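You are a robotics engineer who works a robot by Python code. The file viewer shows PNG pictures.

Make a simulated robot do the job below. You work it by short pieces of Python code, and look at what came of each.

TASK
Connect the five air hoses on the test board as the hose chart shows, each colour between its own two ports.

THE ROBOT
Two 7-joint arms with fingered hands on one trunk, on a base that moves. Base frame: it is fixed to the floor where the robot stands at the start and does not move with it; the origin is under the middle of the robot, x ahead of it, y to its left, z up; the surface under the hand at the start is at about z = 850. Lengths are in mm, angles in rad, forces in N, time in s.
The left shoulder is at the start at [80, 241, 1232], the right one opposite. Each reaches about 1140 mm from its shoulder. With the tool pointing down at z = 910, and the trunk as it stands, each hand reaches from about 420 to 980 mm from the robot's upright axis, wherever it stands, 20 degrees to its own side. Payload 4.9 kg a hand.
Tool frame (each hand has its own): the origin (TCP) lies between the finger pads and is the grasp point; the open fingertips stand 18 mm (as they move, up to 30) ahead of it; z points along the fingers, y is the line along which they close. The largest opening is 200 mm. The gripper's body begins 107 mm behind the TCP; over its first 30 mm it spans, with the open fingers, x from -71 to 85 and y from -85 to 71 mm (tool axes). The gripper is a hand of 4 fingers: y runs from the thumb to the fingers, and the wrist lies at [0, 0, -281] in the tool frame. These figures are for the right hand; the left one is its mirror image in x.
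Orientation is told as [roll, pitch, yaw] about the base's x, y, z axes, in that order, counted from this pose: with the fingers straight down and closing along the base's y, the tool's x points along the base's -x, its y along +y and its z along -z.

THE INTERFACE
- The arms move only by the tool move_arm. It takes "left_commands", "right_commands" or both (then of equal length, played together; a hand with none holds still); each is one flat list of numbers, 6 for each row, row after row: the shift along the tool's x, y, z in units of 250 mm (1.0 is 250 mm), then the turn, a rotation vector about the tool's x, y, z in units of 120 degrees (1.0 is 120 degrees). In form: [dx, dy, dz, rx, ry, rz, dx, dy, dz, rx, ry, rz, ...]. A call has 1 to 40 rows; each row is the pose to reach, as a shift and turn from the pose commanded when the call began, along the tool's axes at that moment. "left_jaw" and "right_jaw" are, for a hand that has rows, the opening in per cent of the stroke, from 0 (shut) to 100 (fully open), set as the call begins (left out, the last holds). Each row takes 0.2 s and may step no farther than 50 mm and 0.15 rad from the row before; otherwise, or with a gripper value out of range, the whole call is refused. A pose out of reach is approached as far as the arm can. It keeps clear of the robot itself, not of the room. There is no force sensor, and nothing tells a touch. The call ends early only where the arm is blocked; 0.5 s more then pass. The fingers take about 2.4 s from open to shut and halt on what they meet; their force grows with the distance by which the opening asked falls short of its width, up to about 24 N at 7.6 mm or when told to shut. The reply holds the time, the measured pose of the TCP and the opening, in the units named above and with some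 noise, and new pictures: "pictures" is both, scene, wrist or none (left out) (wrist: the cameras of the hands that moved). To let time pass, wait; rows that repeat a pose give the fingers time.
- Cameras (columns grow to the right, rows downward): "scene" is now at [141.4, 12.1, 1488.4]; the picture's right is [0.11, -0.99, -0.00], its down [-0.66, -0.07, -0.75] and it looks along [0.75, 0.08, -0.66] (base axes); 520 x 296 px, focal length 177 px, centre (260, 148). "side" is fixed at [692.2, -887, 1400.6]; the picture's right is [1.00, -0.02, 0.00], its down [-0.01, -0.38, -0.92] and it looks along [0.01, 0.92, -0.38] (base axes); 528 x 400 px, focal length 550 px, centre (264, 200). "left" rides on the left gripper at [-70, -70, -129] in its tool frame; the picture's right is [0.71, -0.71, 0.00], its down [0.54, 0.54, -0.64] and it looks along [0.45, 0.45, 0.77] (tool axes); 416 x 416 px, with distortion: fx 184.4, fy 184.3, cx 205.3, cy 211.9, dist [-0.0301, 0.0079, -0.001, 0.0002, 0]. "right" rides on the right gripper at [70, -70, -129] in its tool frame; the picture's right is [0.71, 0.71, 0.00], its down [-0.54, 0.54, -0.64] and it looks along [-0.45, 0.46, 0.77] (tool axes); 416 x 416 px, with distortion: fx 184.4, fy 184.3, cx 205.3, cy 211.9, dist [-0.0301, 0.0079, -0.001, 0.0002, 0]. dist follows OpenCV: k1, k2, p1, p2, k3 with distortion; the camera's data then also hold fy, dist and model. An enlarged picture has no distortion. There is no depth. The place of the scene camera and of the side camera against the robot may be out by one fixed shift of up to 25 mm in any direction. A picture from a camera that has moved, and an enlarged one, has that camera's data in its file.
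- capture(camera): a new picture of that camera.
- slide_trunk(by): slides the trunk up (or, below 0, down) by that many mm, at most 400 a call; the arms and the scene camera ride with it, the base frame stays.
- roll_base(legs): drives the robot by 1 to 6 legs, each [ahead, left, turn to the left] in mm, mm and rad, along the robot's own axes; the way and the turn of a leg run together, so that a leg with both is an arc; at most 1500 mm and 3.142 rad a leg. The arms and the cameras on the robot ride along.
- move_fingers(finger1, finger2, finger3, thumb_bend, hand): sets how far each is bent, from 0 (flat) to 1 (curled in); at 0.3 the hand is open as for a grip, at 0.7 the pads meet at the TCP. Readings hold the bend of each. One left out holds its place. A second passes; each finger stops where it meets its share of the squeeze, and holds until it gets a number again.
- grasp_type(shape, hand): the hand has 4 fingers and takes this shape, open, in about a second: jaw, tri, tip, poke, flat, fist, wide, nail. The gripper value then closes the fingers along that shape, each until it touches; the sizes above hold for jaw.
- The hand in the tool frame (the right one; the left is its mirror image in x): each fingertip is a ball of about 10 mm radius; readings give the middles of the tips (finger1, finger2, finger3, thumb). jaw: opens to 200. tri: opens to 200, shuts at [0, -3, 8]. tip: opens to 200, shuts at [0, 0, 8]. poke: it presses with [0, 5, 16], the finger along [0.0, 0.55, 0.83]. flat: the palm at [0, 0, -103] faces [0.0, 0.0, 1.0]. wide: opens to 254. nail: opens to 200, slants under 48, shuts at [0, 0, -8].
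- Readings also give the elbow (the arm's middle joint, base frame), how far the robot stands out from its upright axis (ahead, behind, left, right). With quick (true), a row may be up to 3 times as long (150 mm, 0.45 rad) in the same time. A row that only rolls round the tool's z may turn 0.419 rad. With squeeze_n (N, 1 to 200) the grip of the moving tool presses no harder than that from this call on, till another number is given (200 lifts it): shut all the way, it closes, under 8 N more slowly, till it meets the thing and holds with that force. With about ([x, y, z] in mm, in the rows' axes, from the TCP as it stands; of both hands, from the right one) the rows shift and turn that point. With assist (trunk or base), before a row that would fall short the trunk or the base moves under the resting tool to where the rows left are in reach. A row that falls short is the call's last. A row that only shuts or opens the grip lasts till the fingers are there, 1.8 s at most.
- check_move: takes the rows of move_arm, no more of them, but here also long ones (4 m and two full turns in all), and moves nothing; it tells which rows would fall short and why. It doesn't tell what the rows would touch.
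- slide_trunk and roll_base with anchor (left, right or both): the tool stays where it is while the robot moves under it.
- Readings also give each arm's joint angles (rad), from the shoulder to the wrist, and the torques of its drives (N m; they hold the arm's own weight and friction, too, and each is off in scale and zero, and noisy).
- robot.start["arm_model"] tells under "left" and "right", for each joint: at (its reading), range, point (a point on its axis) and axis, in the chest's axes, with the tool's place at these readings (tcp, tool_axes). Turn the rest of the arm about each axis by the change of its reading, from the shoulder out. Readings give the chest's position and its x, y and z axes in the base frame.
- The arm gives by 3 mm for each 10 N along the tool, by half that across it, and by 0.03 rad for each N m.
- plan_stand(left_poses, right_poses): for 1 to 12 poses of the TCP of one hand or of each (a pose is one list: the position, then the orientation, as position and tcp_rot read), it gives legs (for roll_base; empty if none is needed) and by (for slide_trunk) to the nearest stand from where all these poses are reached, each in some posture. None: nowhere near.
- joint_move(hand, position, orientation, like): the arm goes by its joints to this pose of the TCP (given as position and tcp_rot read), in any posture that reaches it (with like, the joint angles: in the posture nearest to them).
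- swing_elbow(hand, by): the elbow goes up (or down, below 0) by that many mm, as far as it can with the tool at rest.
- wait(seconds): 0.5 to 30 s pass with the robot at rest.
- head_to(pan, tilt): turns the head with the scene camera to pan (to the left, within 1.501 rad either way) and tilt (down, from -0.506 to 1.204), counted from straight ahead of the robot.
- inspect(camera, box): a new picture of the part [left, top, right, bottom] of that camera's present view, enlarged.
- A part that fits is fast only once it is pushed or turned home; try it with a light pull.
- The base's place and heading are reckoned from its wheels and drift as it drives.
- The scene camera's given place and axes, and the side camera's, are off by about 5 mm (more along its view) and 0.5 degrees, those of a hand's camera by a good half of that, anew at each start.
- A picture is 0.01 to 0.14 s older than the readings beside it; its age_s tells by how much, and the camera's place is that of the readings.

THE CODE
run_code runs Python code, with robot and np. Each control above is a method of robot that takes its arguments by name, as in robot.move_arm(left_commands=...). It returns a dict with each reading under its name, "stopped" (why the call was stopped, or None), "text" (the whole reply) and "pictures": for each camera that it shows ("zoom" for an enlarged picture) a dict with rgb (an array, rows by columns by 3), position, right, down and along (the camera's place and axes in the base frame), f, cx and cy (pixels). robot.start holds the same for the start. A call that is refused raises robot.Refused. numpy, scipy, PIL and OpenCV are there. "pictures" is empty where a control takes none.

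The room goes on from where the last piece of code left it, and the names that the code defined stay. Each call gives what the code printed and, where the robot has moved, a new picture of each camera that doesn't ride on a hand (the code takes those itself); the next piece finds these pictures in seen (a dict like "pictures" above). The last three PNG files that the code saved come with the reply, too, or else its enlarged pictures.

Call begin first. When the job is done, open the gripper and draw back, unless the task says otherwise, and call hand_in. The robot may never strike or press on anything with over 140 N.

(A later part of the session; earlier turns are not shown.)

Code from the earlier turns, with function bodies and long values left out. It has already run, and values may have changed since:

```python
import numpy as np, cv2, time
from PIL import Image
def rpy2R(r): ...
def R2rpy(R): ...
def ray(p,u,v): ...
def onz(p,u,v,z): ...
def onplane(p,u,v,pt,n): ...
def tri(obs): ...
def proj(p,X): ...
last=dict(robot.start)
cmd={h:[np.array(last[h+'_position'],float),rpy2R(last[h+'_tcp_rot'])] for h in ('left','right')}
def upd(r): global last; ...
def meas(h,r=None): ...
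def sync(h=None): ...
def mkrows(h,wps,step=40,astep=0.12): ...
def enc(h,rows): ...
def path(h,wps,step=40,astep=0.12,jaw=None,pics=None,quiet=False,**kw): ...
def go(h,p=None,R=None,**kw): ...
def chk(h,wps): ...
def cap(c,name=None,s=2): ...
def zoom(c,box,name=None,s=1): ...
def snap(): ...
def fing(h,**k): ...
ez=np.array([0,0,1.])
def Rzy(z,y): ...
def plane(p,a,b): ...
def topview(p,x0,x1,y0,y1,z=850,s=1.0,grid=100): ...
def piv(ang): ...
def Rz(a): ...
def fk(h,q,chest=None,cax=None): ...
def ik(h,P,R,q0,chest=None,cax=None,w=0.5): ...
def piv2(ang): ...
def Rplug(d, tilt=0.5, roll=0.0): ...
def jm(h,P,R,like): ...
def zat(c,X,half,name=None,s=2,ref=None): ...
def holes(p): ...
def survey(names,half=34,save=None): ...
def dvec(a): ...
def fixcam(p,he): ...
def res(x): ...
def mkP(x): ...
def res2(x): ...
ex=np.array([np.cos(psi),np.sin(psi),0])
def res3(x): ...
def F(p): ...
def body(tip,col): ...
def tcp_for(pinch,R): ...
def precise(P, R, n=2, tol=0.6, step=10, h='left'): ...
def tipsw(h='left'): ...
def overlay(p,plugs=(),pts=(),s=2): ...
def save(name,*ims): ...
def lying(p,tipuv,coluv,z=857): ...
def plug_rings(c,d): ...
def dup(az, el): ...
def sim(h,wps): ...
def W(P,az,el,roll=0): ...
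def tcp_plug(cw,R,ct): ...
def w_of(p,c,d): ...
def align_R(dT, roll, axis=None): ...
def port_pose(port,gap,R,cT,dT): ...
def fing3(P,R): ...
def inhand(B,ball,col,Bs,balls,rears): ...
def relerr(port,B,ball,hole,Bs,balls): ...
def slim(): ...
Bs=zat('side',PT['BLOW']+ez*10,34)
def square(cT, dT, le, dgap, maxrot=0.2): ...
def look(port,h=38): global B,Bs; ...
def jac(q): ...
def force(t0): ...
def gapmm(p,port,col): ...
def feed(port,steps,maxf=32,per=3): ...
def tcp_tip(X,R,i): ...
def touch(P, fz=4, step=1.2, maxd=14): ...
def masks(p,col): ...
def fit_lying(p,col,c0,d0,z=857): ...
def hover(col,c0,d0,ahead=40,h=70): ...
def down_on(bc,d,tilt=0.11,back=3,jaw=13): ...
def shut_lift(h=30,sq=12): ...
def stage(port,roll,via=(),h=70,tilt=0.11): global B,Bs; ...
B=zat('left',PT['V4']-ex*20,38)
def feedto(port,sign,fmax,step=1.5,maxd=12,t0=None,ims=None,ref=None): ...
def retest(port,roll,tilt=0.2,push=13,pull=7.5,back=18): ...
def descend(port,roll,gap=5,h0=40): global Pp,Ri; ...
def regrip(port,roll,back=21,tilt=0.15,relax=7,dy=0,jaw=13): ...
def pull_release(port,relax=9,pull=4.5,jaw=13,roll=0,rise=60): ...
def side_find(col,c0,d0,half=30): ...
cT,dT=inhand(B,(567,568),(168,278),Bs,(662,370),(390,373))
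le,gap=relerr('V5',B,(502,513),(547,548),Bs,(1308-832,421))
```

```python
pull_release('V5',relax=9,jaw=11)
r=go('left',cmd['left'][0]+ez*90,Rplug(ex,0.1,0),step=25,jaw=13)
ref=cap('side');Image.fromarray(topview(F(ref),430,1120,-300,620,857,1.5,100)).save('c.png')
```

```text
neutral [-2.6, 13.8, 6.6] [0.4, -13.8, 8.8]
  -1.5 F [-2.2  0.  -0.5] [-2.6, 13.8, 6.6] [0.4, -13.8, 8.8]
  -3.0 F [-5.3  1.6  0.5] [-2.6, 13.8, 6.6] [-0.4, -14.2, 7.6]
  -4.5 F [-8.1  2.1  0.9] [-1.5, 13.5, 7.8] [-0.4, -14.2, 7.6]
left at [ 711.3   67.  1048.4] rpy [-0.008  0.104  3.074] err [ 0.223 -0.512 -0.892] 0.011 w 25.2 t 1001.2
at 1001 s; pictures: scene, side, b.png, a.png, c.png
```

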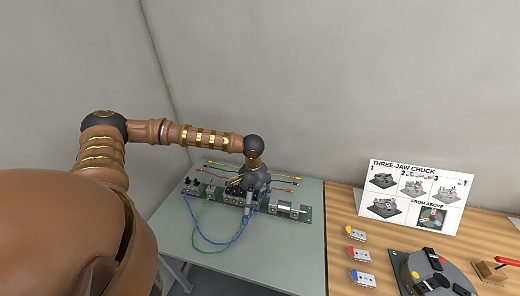

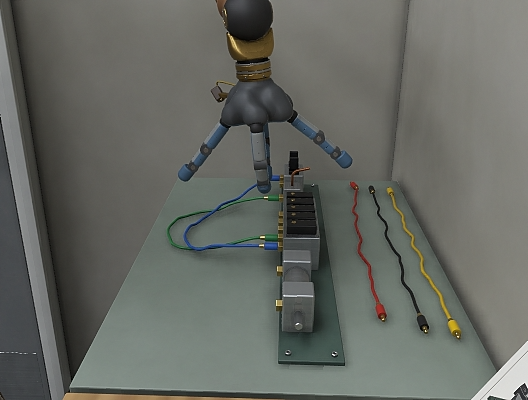

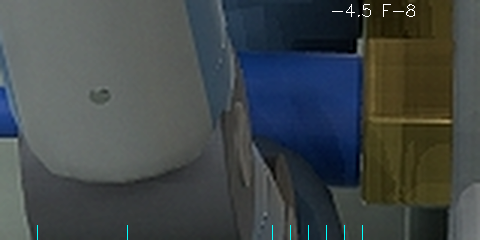

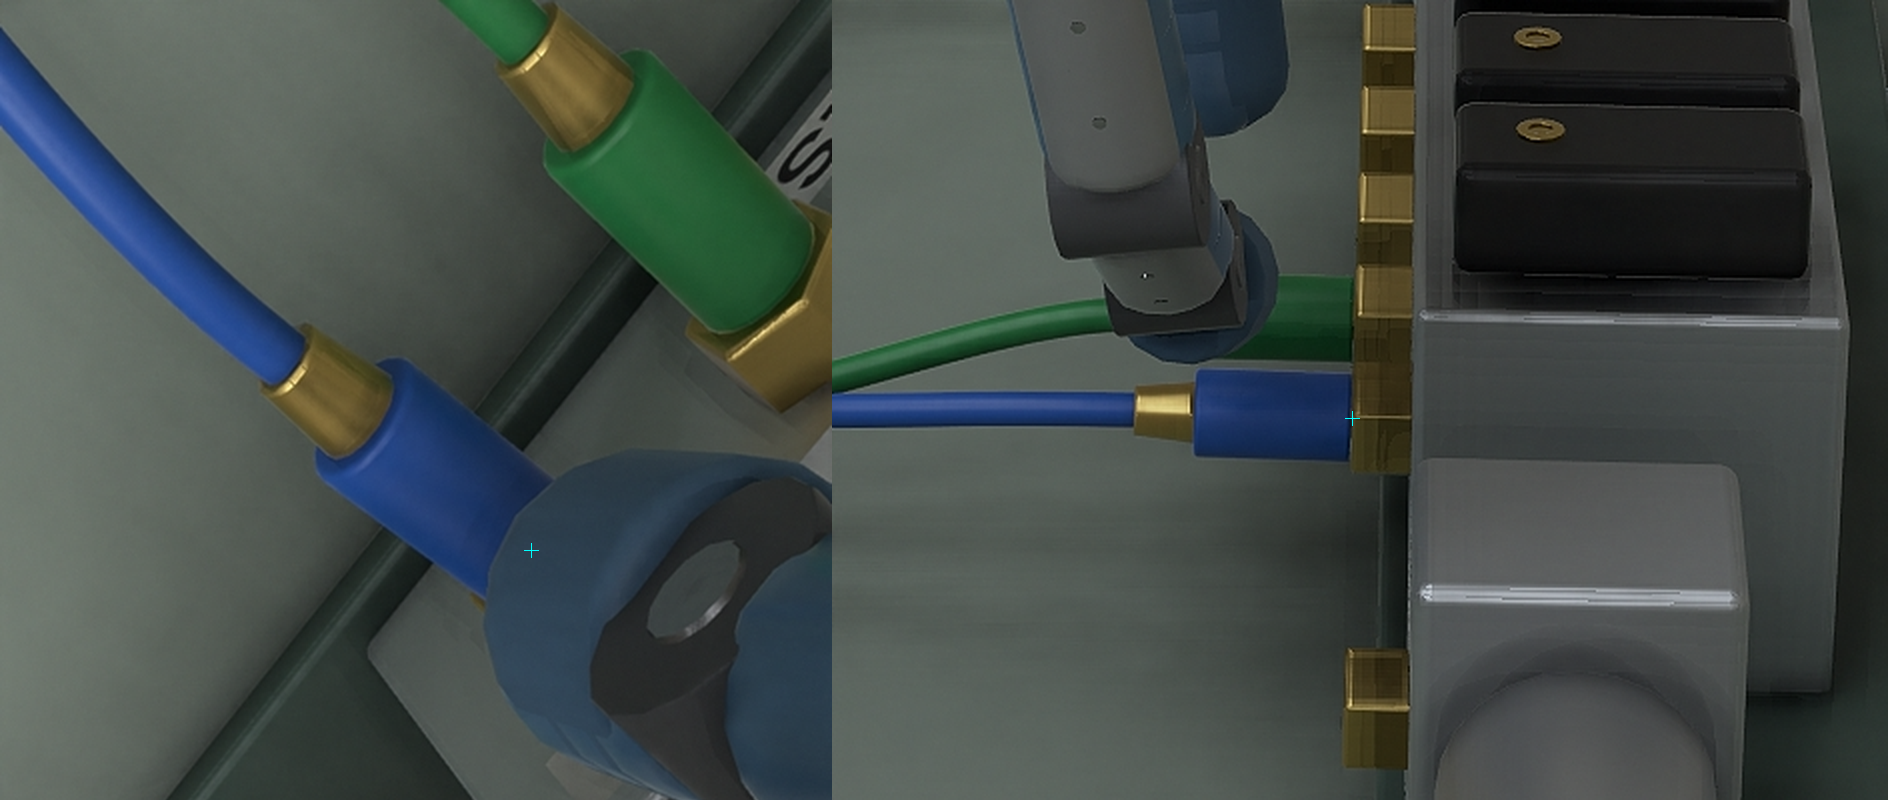

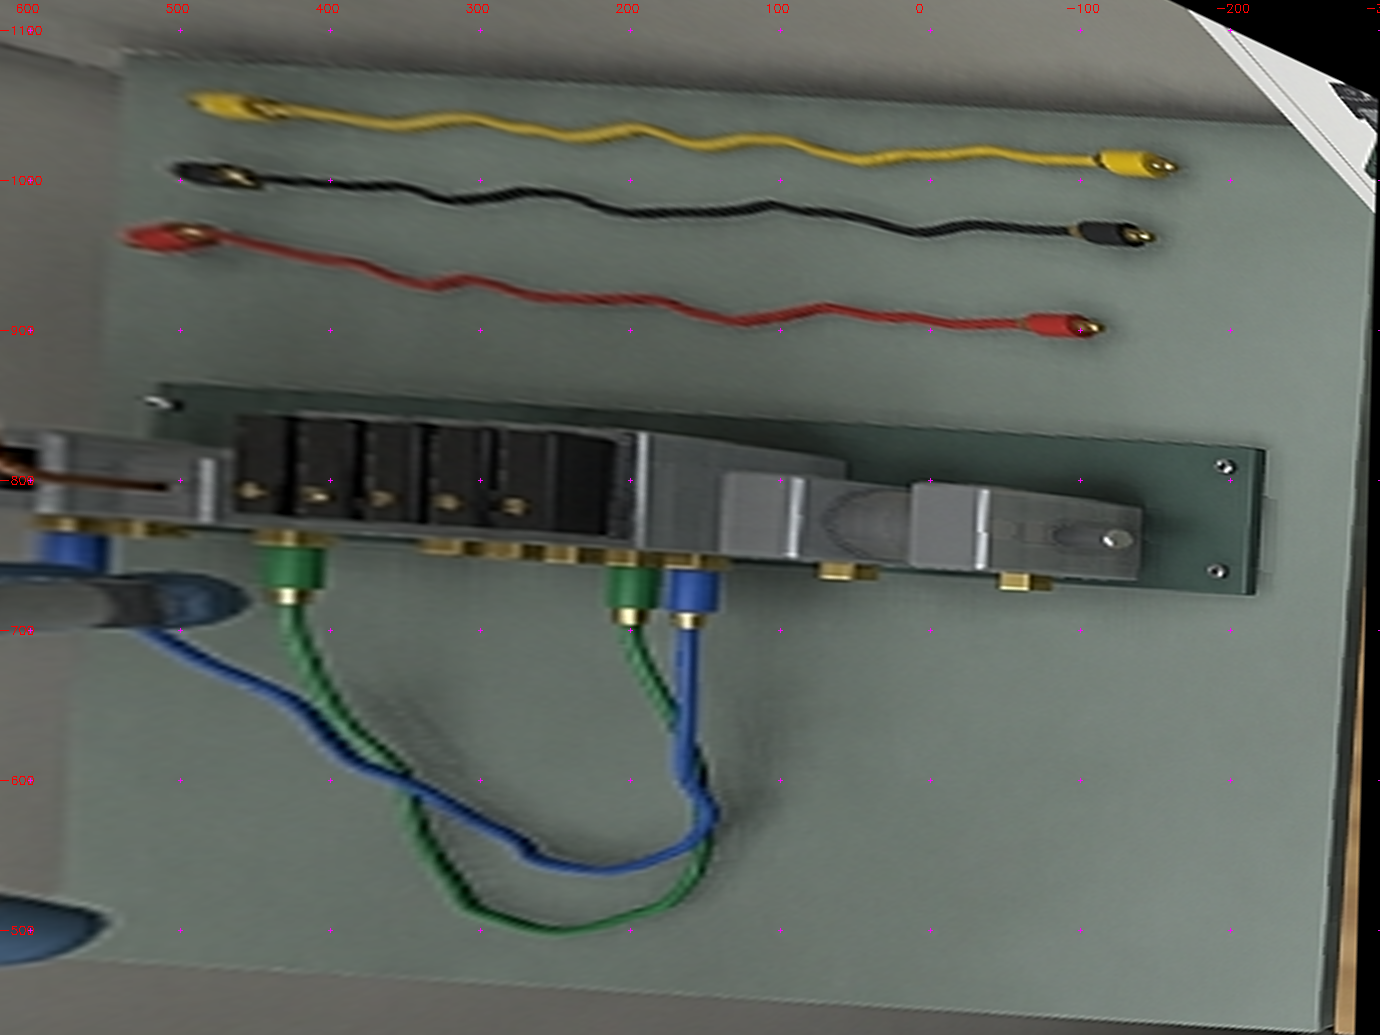

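```python
print(last['left_joint angles'],last['left_elbow'],{k:v for k,v in last.items() if 'chest' in k})
toL=[W([800,250,1080],0.6,0.1),W([960,480,1060],1.5,0.1),W([1000,482,950],1.51,0.05),W([1006,482,868],1.51,0.05)]
liftL=[W([990,420,1000],1.5,0.2),W([960,230,1230],1.45,0.3),W([940,100,1400],1.0,0.6),W([920,40,1520],0.6,0.8),W([900,20,1610],0.4,0.9)]
over=[W([680,-120,1610],0,0.85),W([670,-130,1490],0,0.7)]
for nm,lay in dict(a=[W([660,0,1440],0.1,0.65),W([650,150,1330],0.3,0.4),W([630,290,1180],0.6,0.15),W([600,390,1020],0.9,0.05),W([580,430,870],1.2,0.05)],
  b=[W([660,0,1440],0.1,0.65),W([660,150,1330],0.3,0.35),W([670,280,1140],0.6,0.1),W([640,380,1000],0.6,0),W([600,430,900],1.0,0.0),W([570,430,868],1.5,0.05)],
  c=[W([660,0,1440],0.1,0.65),W([660,150,1330],0.0,0.35),W([670,280,1140],0.0,0.1),W([640,380,1000],0.2,0),W([600,430,900],0.6,0.0),W([570,430,868],1.5,0.05)]).items():
    print(nm,sim('left',toL+liftL+over+lay))
print('direct',sim('left',[W([640,300,1040],0.5,0.1),W([570,430,950],1.5,0.05),W([570,430,868],1.5,0.05)]))
for nm,p in dict(a=[W([760,300,1610],-0.3,0.85),W([620,440,1610],-0.5,0.8),W([600,440,1490],-0.6,0.7),W([610,310,1440],-0.6,0.6),W([620,170,1330],-0.6,0.4),W([630,20,1180],-0.5,0.2),W([630,-90,1000],-0.2,0.1)]).items():
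    print('leftfirst',sim('left',toL+liftL+p))
```

```text
[1.168, 1.578, -1.834, 2.192, 1.314, -1.328, -0.272] [548.2, 451.5, 1424.4] {'chest position': [83.5, -74.6, 1430.8], 'chest axes': [[0.9557, -0.2943, -0.0022], [0.2943, 0.9557, 0.0015], [0.0016, -0.002, 1.0]]}
left hand would fall short: row 4 (row 4: the arm is stretched; short by 72.0 mm and 0.0 rad; another posture of the arm reaches the last pose; with assist the robot looks for a place from which the rows are in reach)
left fingertips at the last pose, as now bent (base frame): [[520.0, 297.0, 872.0], [602.0, 420.0, 859.0], [642.0, 561.0, 889.0], [560.0, 439.0, 860.0]]
a False
left hand would fall short: row 4 (row 4: the arm is stretched; short by 72.0 mm and 0.0 rad; another posture of the arm reaches the last pose; with assist the robot looks for a place from which the rows are in reach)
left fingertips at the last pose, as now bent (base frame): [[552.0, 285.0, 870.0], [594.0, 426.0, 857.0], [590.0, 573.0, 887.0], [548.0, 432.0, 858.0]]
b False
left hand would fall short: row 4 (row 4: the arm is stretched; short by 72.0 mm and 0.0 rad; another posture of the arm reaches the last pose; with assist the robot looks for a place from which the rows are in reach)
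left fingertips at the last pose, as now bent (base frame): [[552.0, 285.0, 870.0], [594.0, 426.0, 857.0], [590.0, 573.0, 887.0], [548.0, 432.0, 858.0]]
c False
direct True
left hand would fall short: row 4 (row 4: the arm is stretched; short by 72.0 mm and 0.0 rad; another posture of the arm reaches the last pose; with assist the robot looks for a place from which the rows are in reach)
left fingertips at the last pose, as now bent (base frame): [[490.0, -54.0, 994.0], [626.0, -114.0, 988.0], [770.0, -128.0, 1025.0], [638.0, -69.0, 989.0]]
leftfirst False
at 1001 s; pictures: scene, side
```

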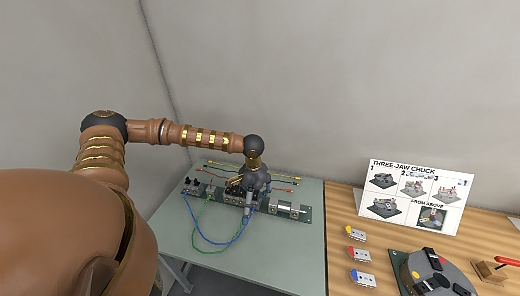

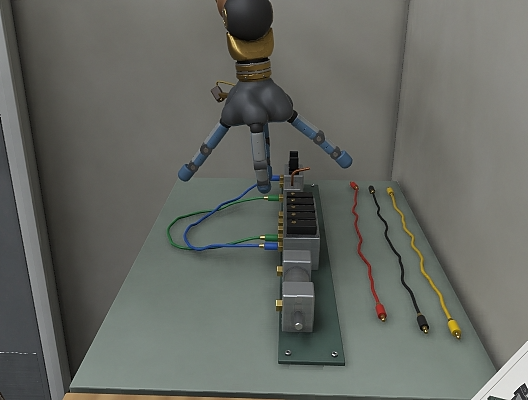

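```python
R=Rplug(ex,-0.3,0)
X=np.array([991,-112,863.5])
wp=[W([800,-50,1080],-0.06,0.0),(tcp_tip(X+ez*120,R,2),R),(tcp_tip(X+ez*35,R,2),R)]
if sim('left',wp+[(tcp_tip(X,R,2),R),(tcp_tip(X-ex*40,R,2),R)]):
    r=path('left',wp,step=30);r=upd(robot.wait(seconds=0.5));print(tipsw())
    ref=cap('side');S=zat('side',[960,-110,880],70,ref=ref);save('a.png',overlay(S,[],[X]))
```

```text
left at [ 848.4 -105.2  927. ] rpy [-0.003 -0.298  3.082] err [ 1.073 -1.58  -1.992] 0.003 w 25.2 t 1004.5
[[ 713.215  -97.372  979.669]
 [ 844.2   -127.162  916.613]
 [ 992.138 -113.616  894.796]
 [ 847.618  -82.39   917.675]]
at 1005 s; pictures: scene, side, a.png
```

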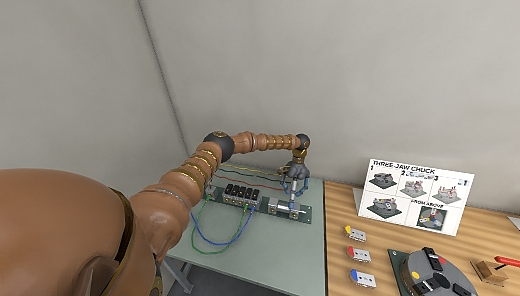

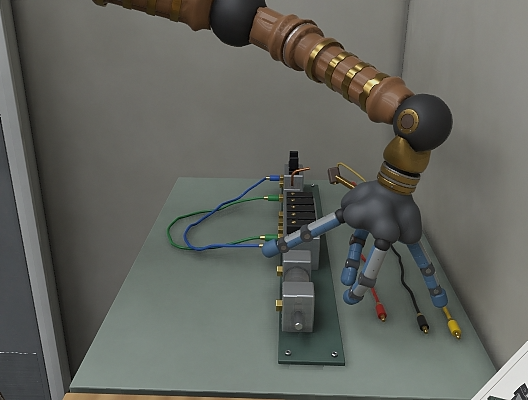

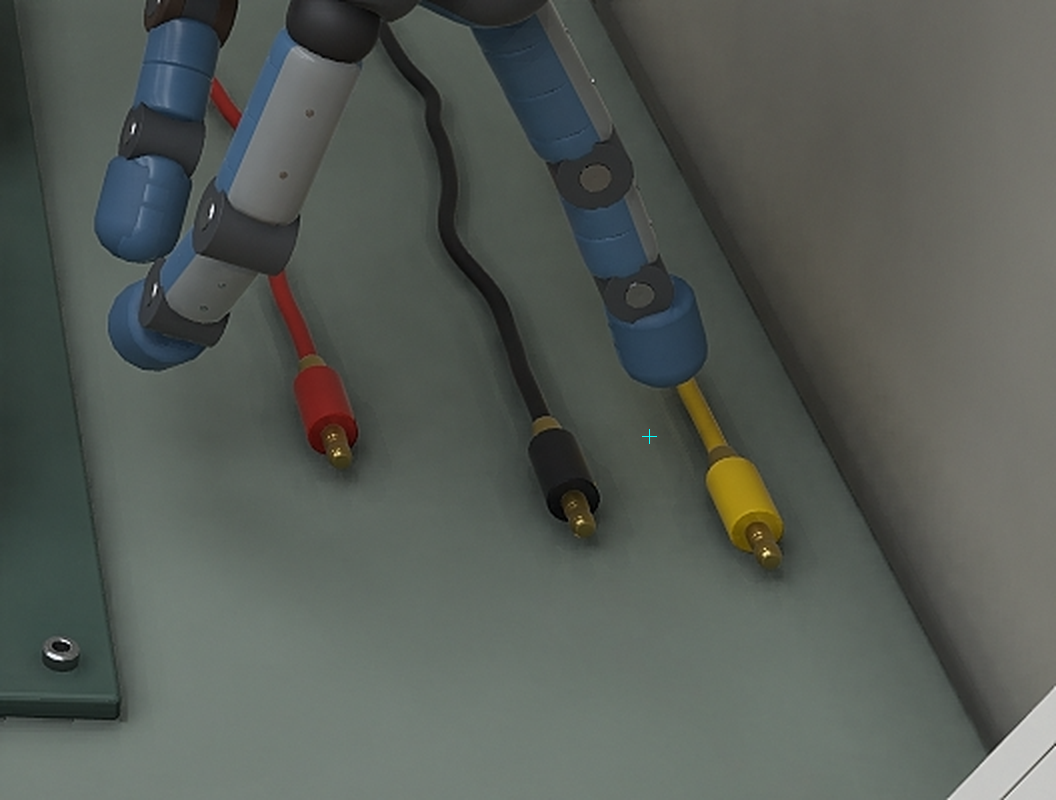

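```python
X=np.array([990,-108,865.5])
r=go('left',tcp_tip(X,R,2),R,step=6);r=upd(robot.wait(seconds=0.5));print(tipsw()[2])
r=go('left',tcp_tip(X+[-34,0,0],R,2),R,step=3);print(tipsw()[2]);r=upd(robot.wait(seconds=1))
r=go('left',cmd['left'][0]+[6,0,60],R,step=8);r=upd(robot.wait(seconds=3))
ref=cap('side');Image.fromarray(topview(F(ref),800,1080,-280,140,857,2.5,20)).save('b.png')
```

```text
left at [ 848.1 -100.6  892.8] rpy [-0.003 -0.298  3.082] err [ 1.773 -0.98  -3.192] 0.003 w 25.2 t 1006.7
[ 991.938 -108.816  862.796]
left at [ 814.9 -101.1  893.4] rpy [-0.006 -0.296  3.082] err [ 2.573 -1.48  -2.592] 0.007 w 25.2 t 1010.1
[ 958.695 -109.459  863.485]
left at [ 819.8 -101.3  953.7] rpy [-0.004 -0.297  3.081] err [ 1.473 -1.68  -2.292] 0.005 w 25.2 t 1013.2
at 1016 s; pictures: scene, side, b.png
```

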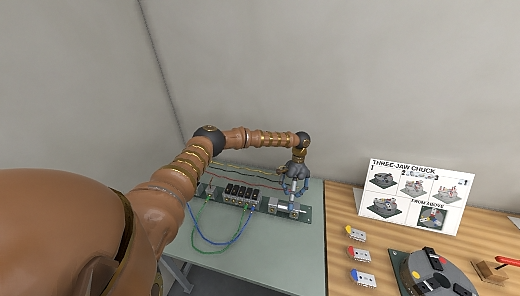

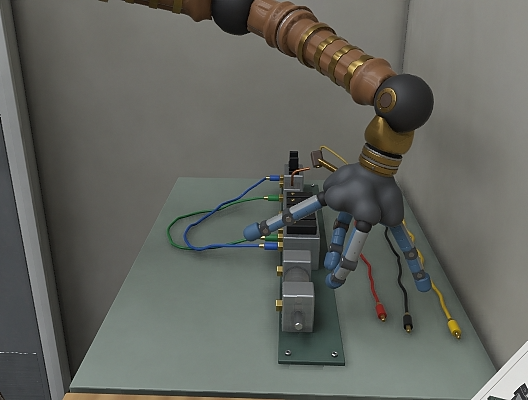

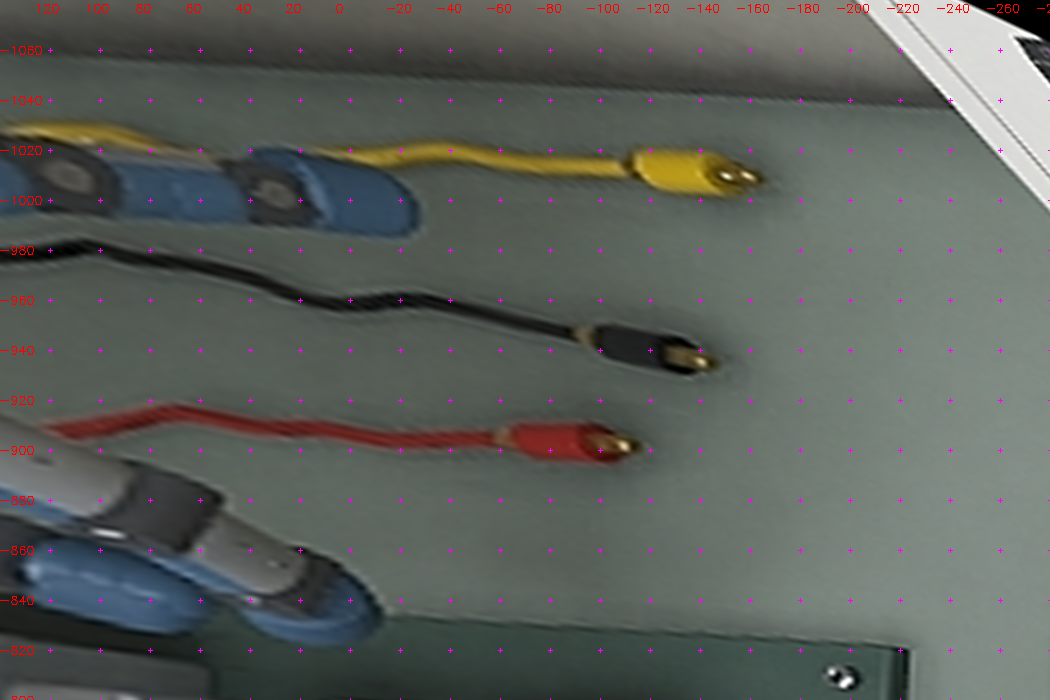

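```python
r=path('left',[W([830,-110,1040],-0.06,0.0),W([850,-140,1040],-1.62,0.08),W([930,-156,990],-1.62,0.08),W([938,-156,930],-1.62,0.08)],step=25)
r=upd(robot.wait(seconds=0.5));print(last['left_joint angles'],last['left_elbow'])
ref=cap('left');M=zat('left',[945,-116,857],45,ref=ref)
bc,d=fit_lying(M,'black',[945,-116],dup(-1.8,0));save('a.png',overlay(M,[(bc,d)]),overlay(ref))
Image.fromarray(topview(F(ref),860,1090,-260,0,857,3,20)).save('b.png')
```

```text
left at [ 940.1 -156.8  927.5] rpy [-0.     0.075  1.461] err [ 2.1 -0.8 -2.5] 0.005 w 25.2 t 1021.9
[0.44, 1.36, -1.778, 1.025, 1.548, -1.227, -2.353] [665.8, 156.6, 1328.7]
plug [ 954.117 -102.427  857.   ] [-0.102 -0.995  0.   ] score 12594
at 1022 s; pictures: scene, side, a.png, b.png
```

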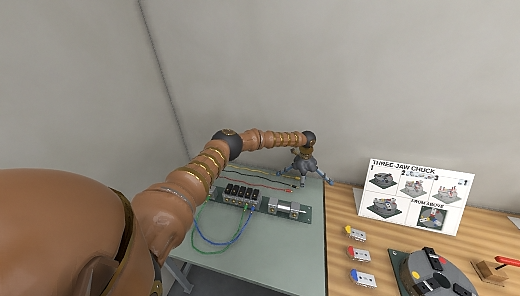

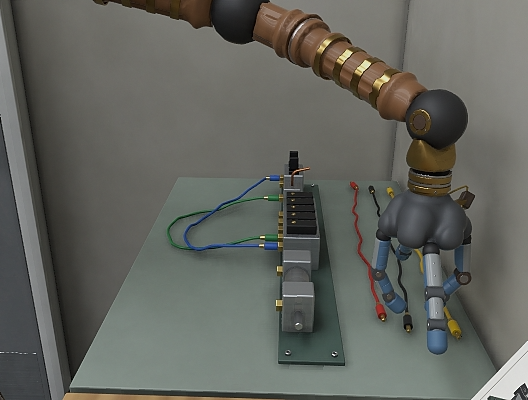

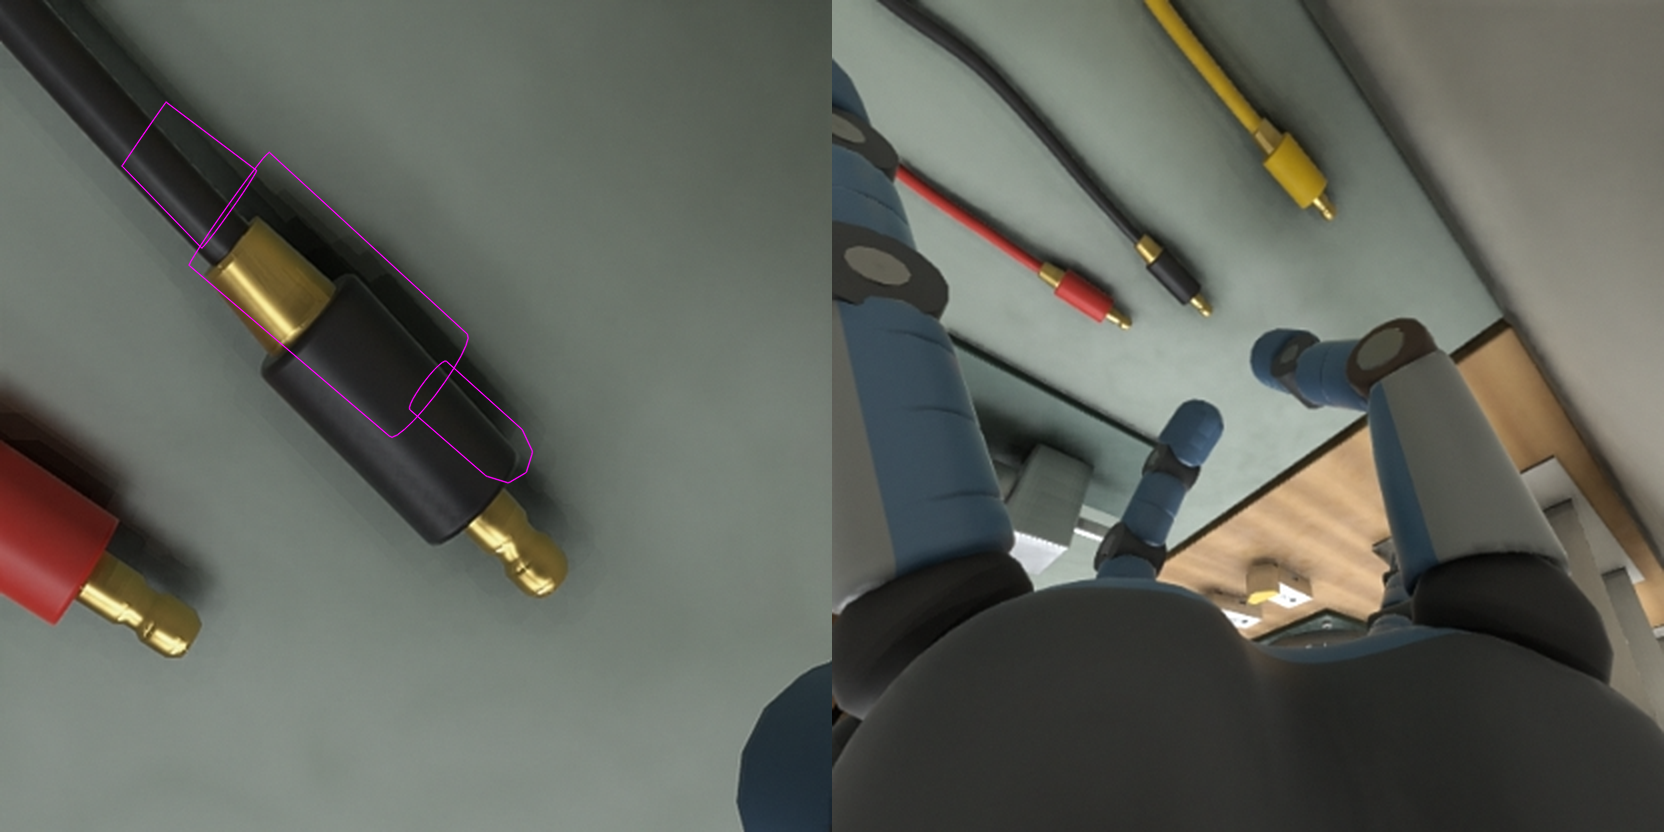

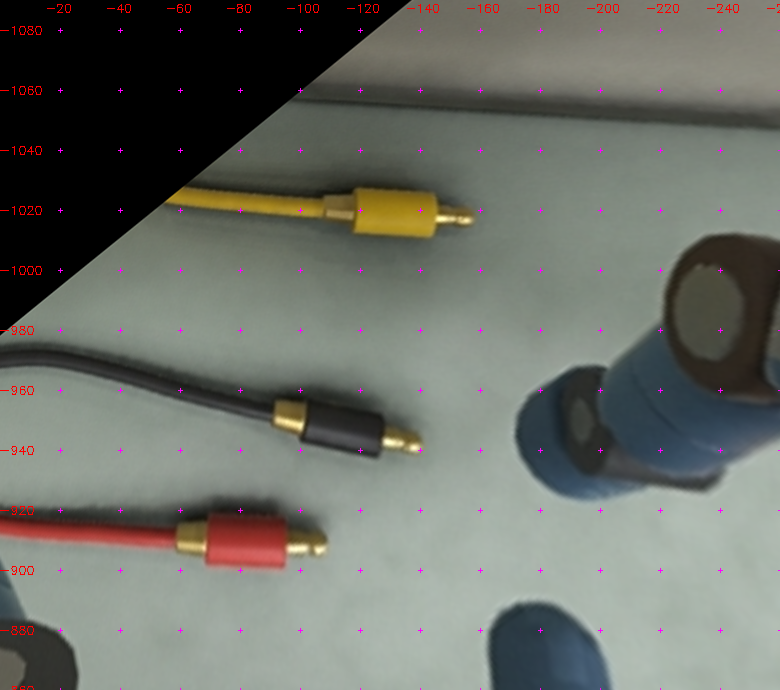

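```python
bc,d=lying(M,(538,567),(230,244))
dd=dup(-1.66,0)
t0=down_on(bc,dd,tilt=0.09,back=2,jaw=12);print(last['left_fingertips'],tipsw(),last['left_joint angles'])
A=zat('left',bc,45);S=zat('side',bc+ez*60,80);save('a.png',overlay(A,[(bc,d)]),overlay(S))
```

```text
centre [ 947.62  -113.854  857.   ] d [-0.209 -0.978  0.   ] len 47.2
precise err [ 0.474 -0.634  1.032] [ 0.001 -0.002 -0.001]
touch after 3.6 F [ 0.3 -0.6 -3.6] lag 1.8 tips z [870.2 862.6 897.1 862.4]
[[-145.5, 0.1, -12.5], [0.4, 21.9, 8.2], [146.5, -0.3, -13.4], [0.6, -21.5, 8.4]] [[ 969.739   33.193  870.218]
 [ 926.079 -109.025  862.568]
 [ 926.455 -254.332  897.068]
 [ 968.954 -115.759  862.387]] [0.48, 1.285, -1.789, 0.948, 1.531, -1.171, -2.499]
at 1029 s; pictures: scene, side, a.png
```

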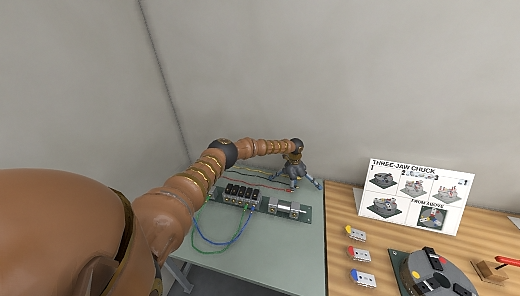

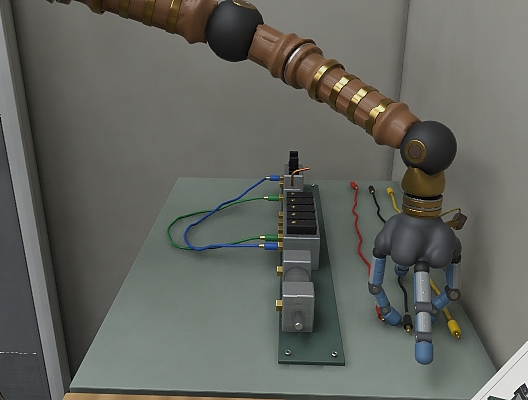

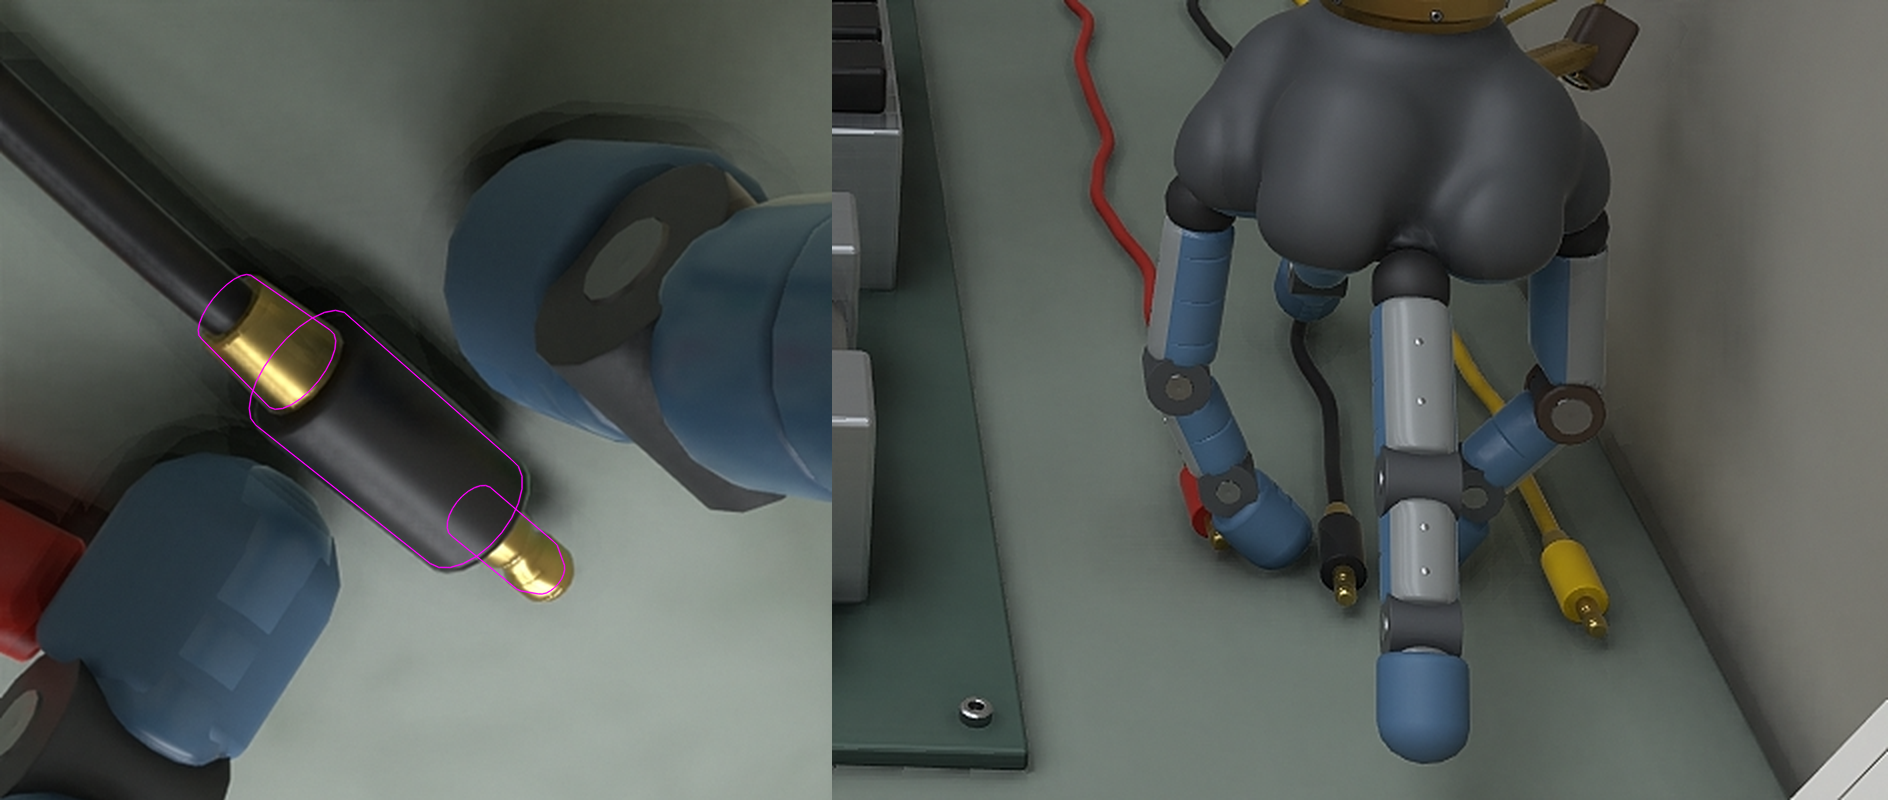

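```python
r=go('left',cmd['left'][0]-ez*0.8,quiet=True)
r=go('left',jaw=0,squeeze_n=8,quiet=True);print('shut',r['left_fingertips'],r['left_gripper_width'])
A=zat('left',meas('left')[0],45)
r=go('left',cmd['left'][0]+ez*35-ex*4,step=8,quiet=True);print('lift',r['left_fingertips'],r['left_gripper_width'])
A2=zat('left',meas('left')[0],45);save('a.png',overlay(A),overlay(A2))
liftK=[W([945,-60,1000],-1.62,0.3),W([955,80,1230],-1.55,0.6),W([960,210,1400],-1.2,0.8),W([955,250,1510],-0.8,0.9),W([920,220,1625],-0.4,0.9)]
overK=[W([680,220,1625],-0.4,0.85),W([600,430,1610],-0.5,0.8),W([595,440,1520],-0.6,0.7)]
layK=[W([598,400,1478],-0.6,0.68),W([605,300,1440],-0.6,0.6),W([615,160,1330],-0.6,0.4),W([625,20,1180],-0.5,0.2),W([630,-90,1000],-0.2,0.1)]
print(sim('left',liftK+overK+layK))
```

```text
shut [[-145.5, 0.1, -12.5], [0.1, 16.0, 7.5], [146.5, -0.3, -13.4], [0.5, -14.6, 7.3]] 10.0
lift [[-120.3, 0.9, 3.9], [0.2, 14.5, 6.9], [117.0, 0.8, 4.8], [-0.2, -13.3, 7.2]] 12.2
True
at 1032 s; pictures: scene, side, a.png
```

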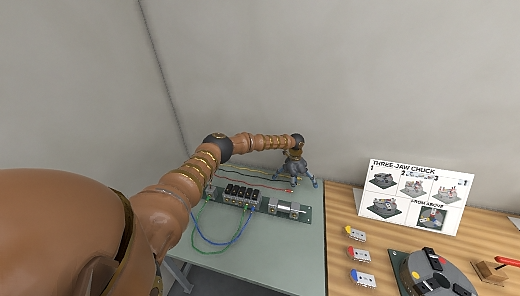

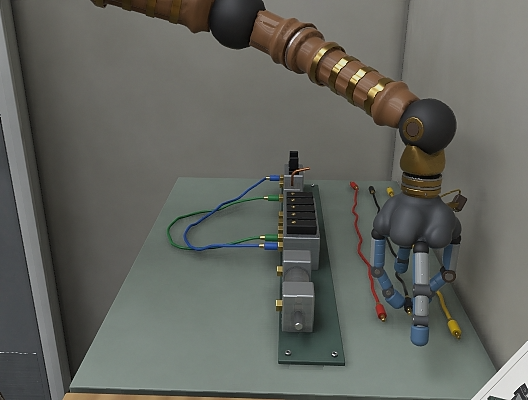

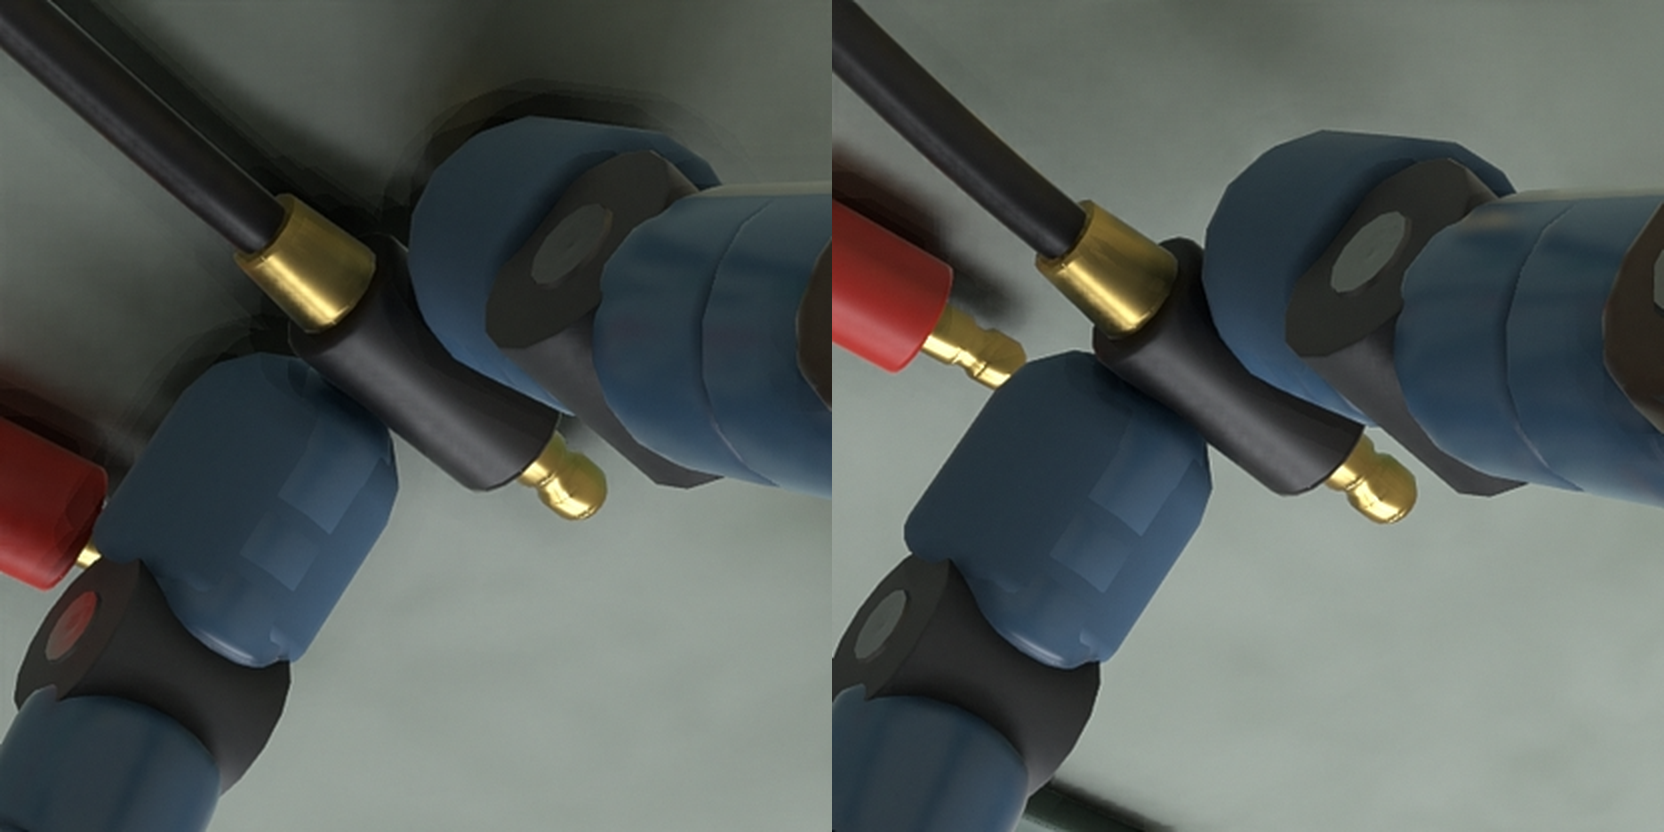

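```python
r=path('left',liftK[:2],step=30,astep=0.08);print(r['left_fingertips'])
h0=zat('left',meas('left')[0],45)
r=path('left',liftK[2:],step=22,astep=0.06);print(r['left_fingertips'],r['left_joint angles'],r['left_elbow'])
h2=zat('left',meas('left')[0],45)
save('a.png',overlay(h0),overlay(h2))
```

```text
left at [ 955.2   77.2 1227.8] rpy [-0.007  0.597  1.529] err [ 0.2 -2.8 -2.2] 0.007 w 12.2 t 1035.3
[[-117.6, 0.0, 6.6], [0.2, 14.5, 6.9], [115.4, 0.2, 5.5], [-0.2, -13.3, 7.2]]
left at [ 919.8  216.6 1622.6] rpy [-0.009  0.897  2.674] err [-0.2 -3.4 -2.4] 0.006 w 12.3 t 1042.4
[[-116.2, -0.2, 7.1], [1.6, 14.4, 7.0], [115.4, 0.2, 5.5], [-0.2, -13.3, 7.2]] [1.503, 1.915, -1.038, 1.665, 1.836, -1.147, -1.379] [408.8, 508.6, 1597.8]
at 1044 s; pictures: scene, side, a.png
```

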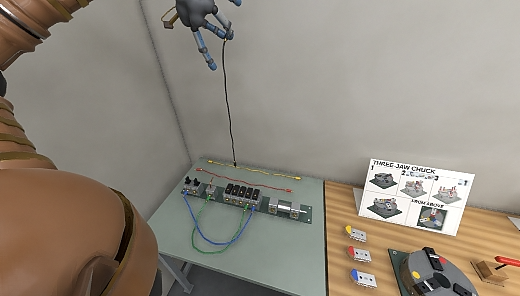

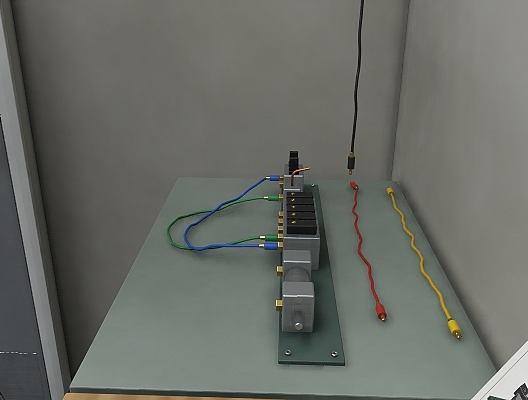

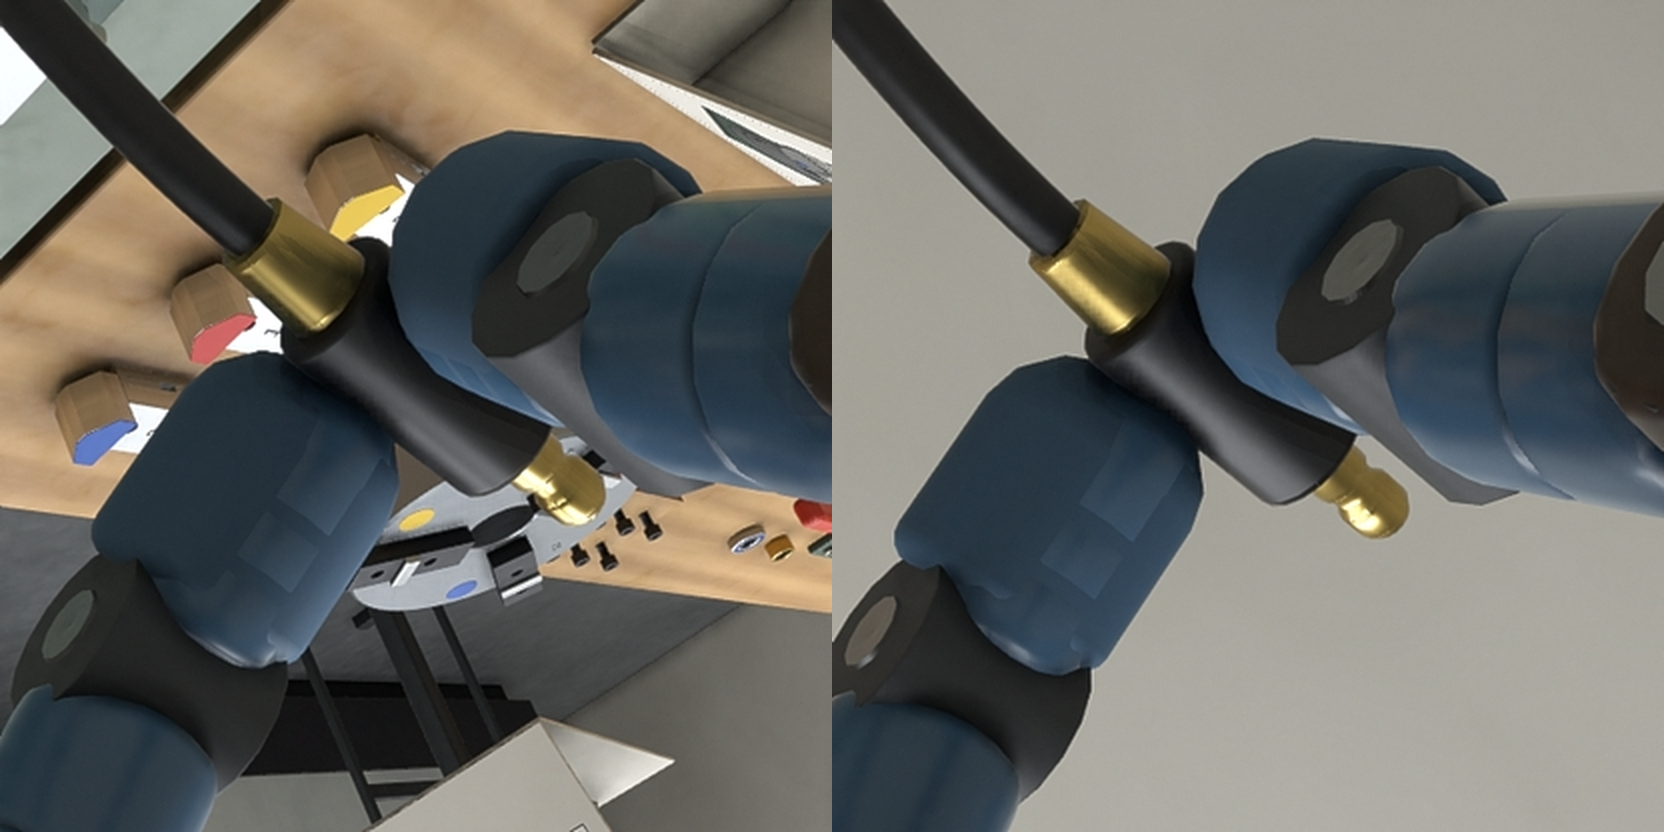

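```python
r=path('left',[W([690,220,1610],-0.4,0.85),W([610,420,1570],-0.5,0.8),W([595,440,1510],-0.6,0.7)],step=18,astep=0.06);print(r['left_fingertips'],r['left_joint angles'],r['left_elbow'])
r=upd(robot.wait(seconds=1))
h2=zat('left',meas('left')[0],45);s=cap('side')
save('a.png',overlay(s),overlay(h2))
```

```text
left at [ 594.8  438.7 1507.5] rpy [-0.005  0.697  2.481] err [-0.2 -1.3 -2.5] 0.006 w 11.9 t 1051.9
[[-116.2, -0.2, 7.1], [-0.4, 13.9, 7.0], [115.4, 0.2, 5.5], [-0.2, -13.3, 7.2]] [1.834, 1.318, -0.492, 1.944, 1.946, -1.974, -1.721] [264.4, 576.5, 1356.9]
at 1055 s; pictures: scene, side, a.png
```

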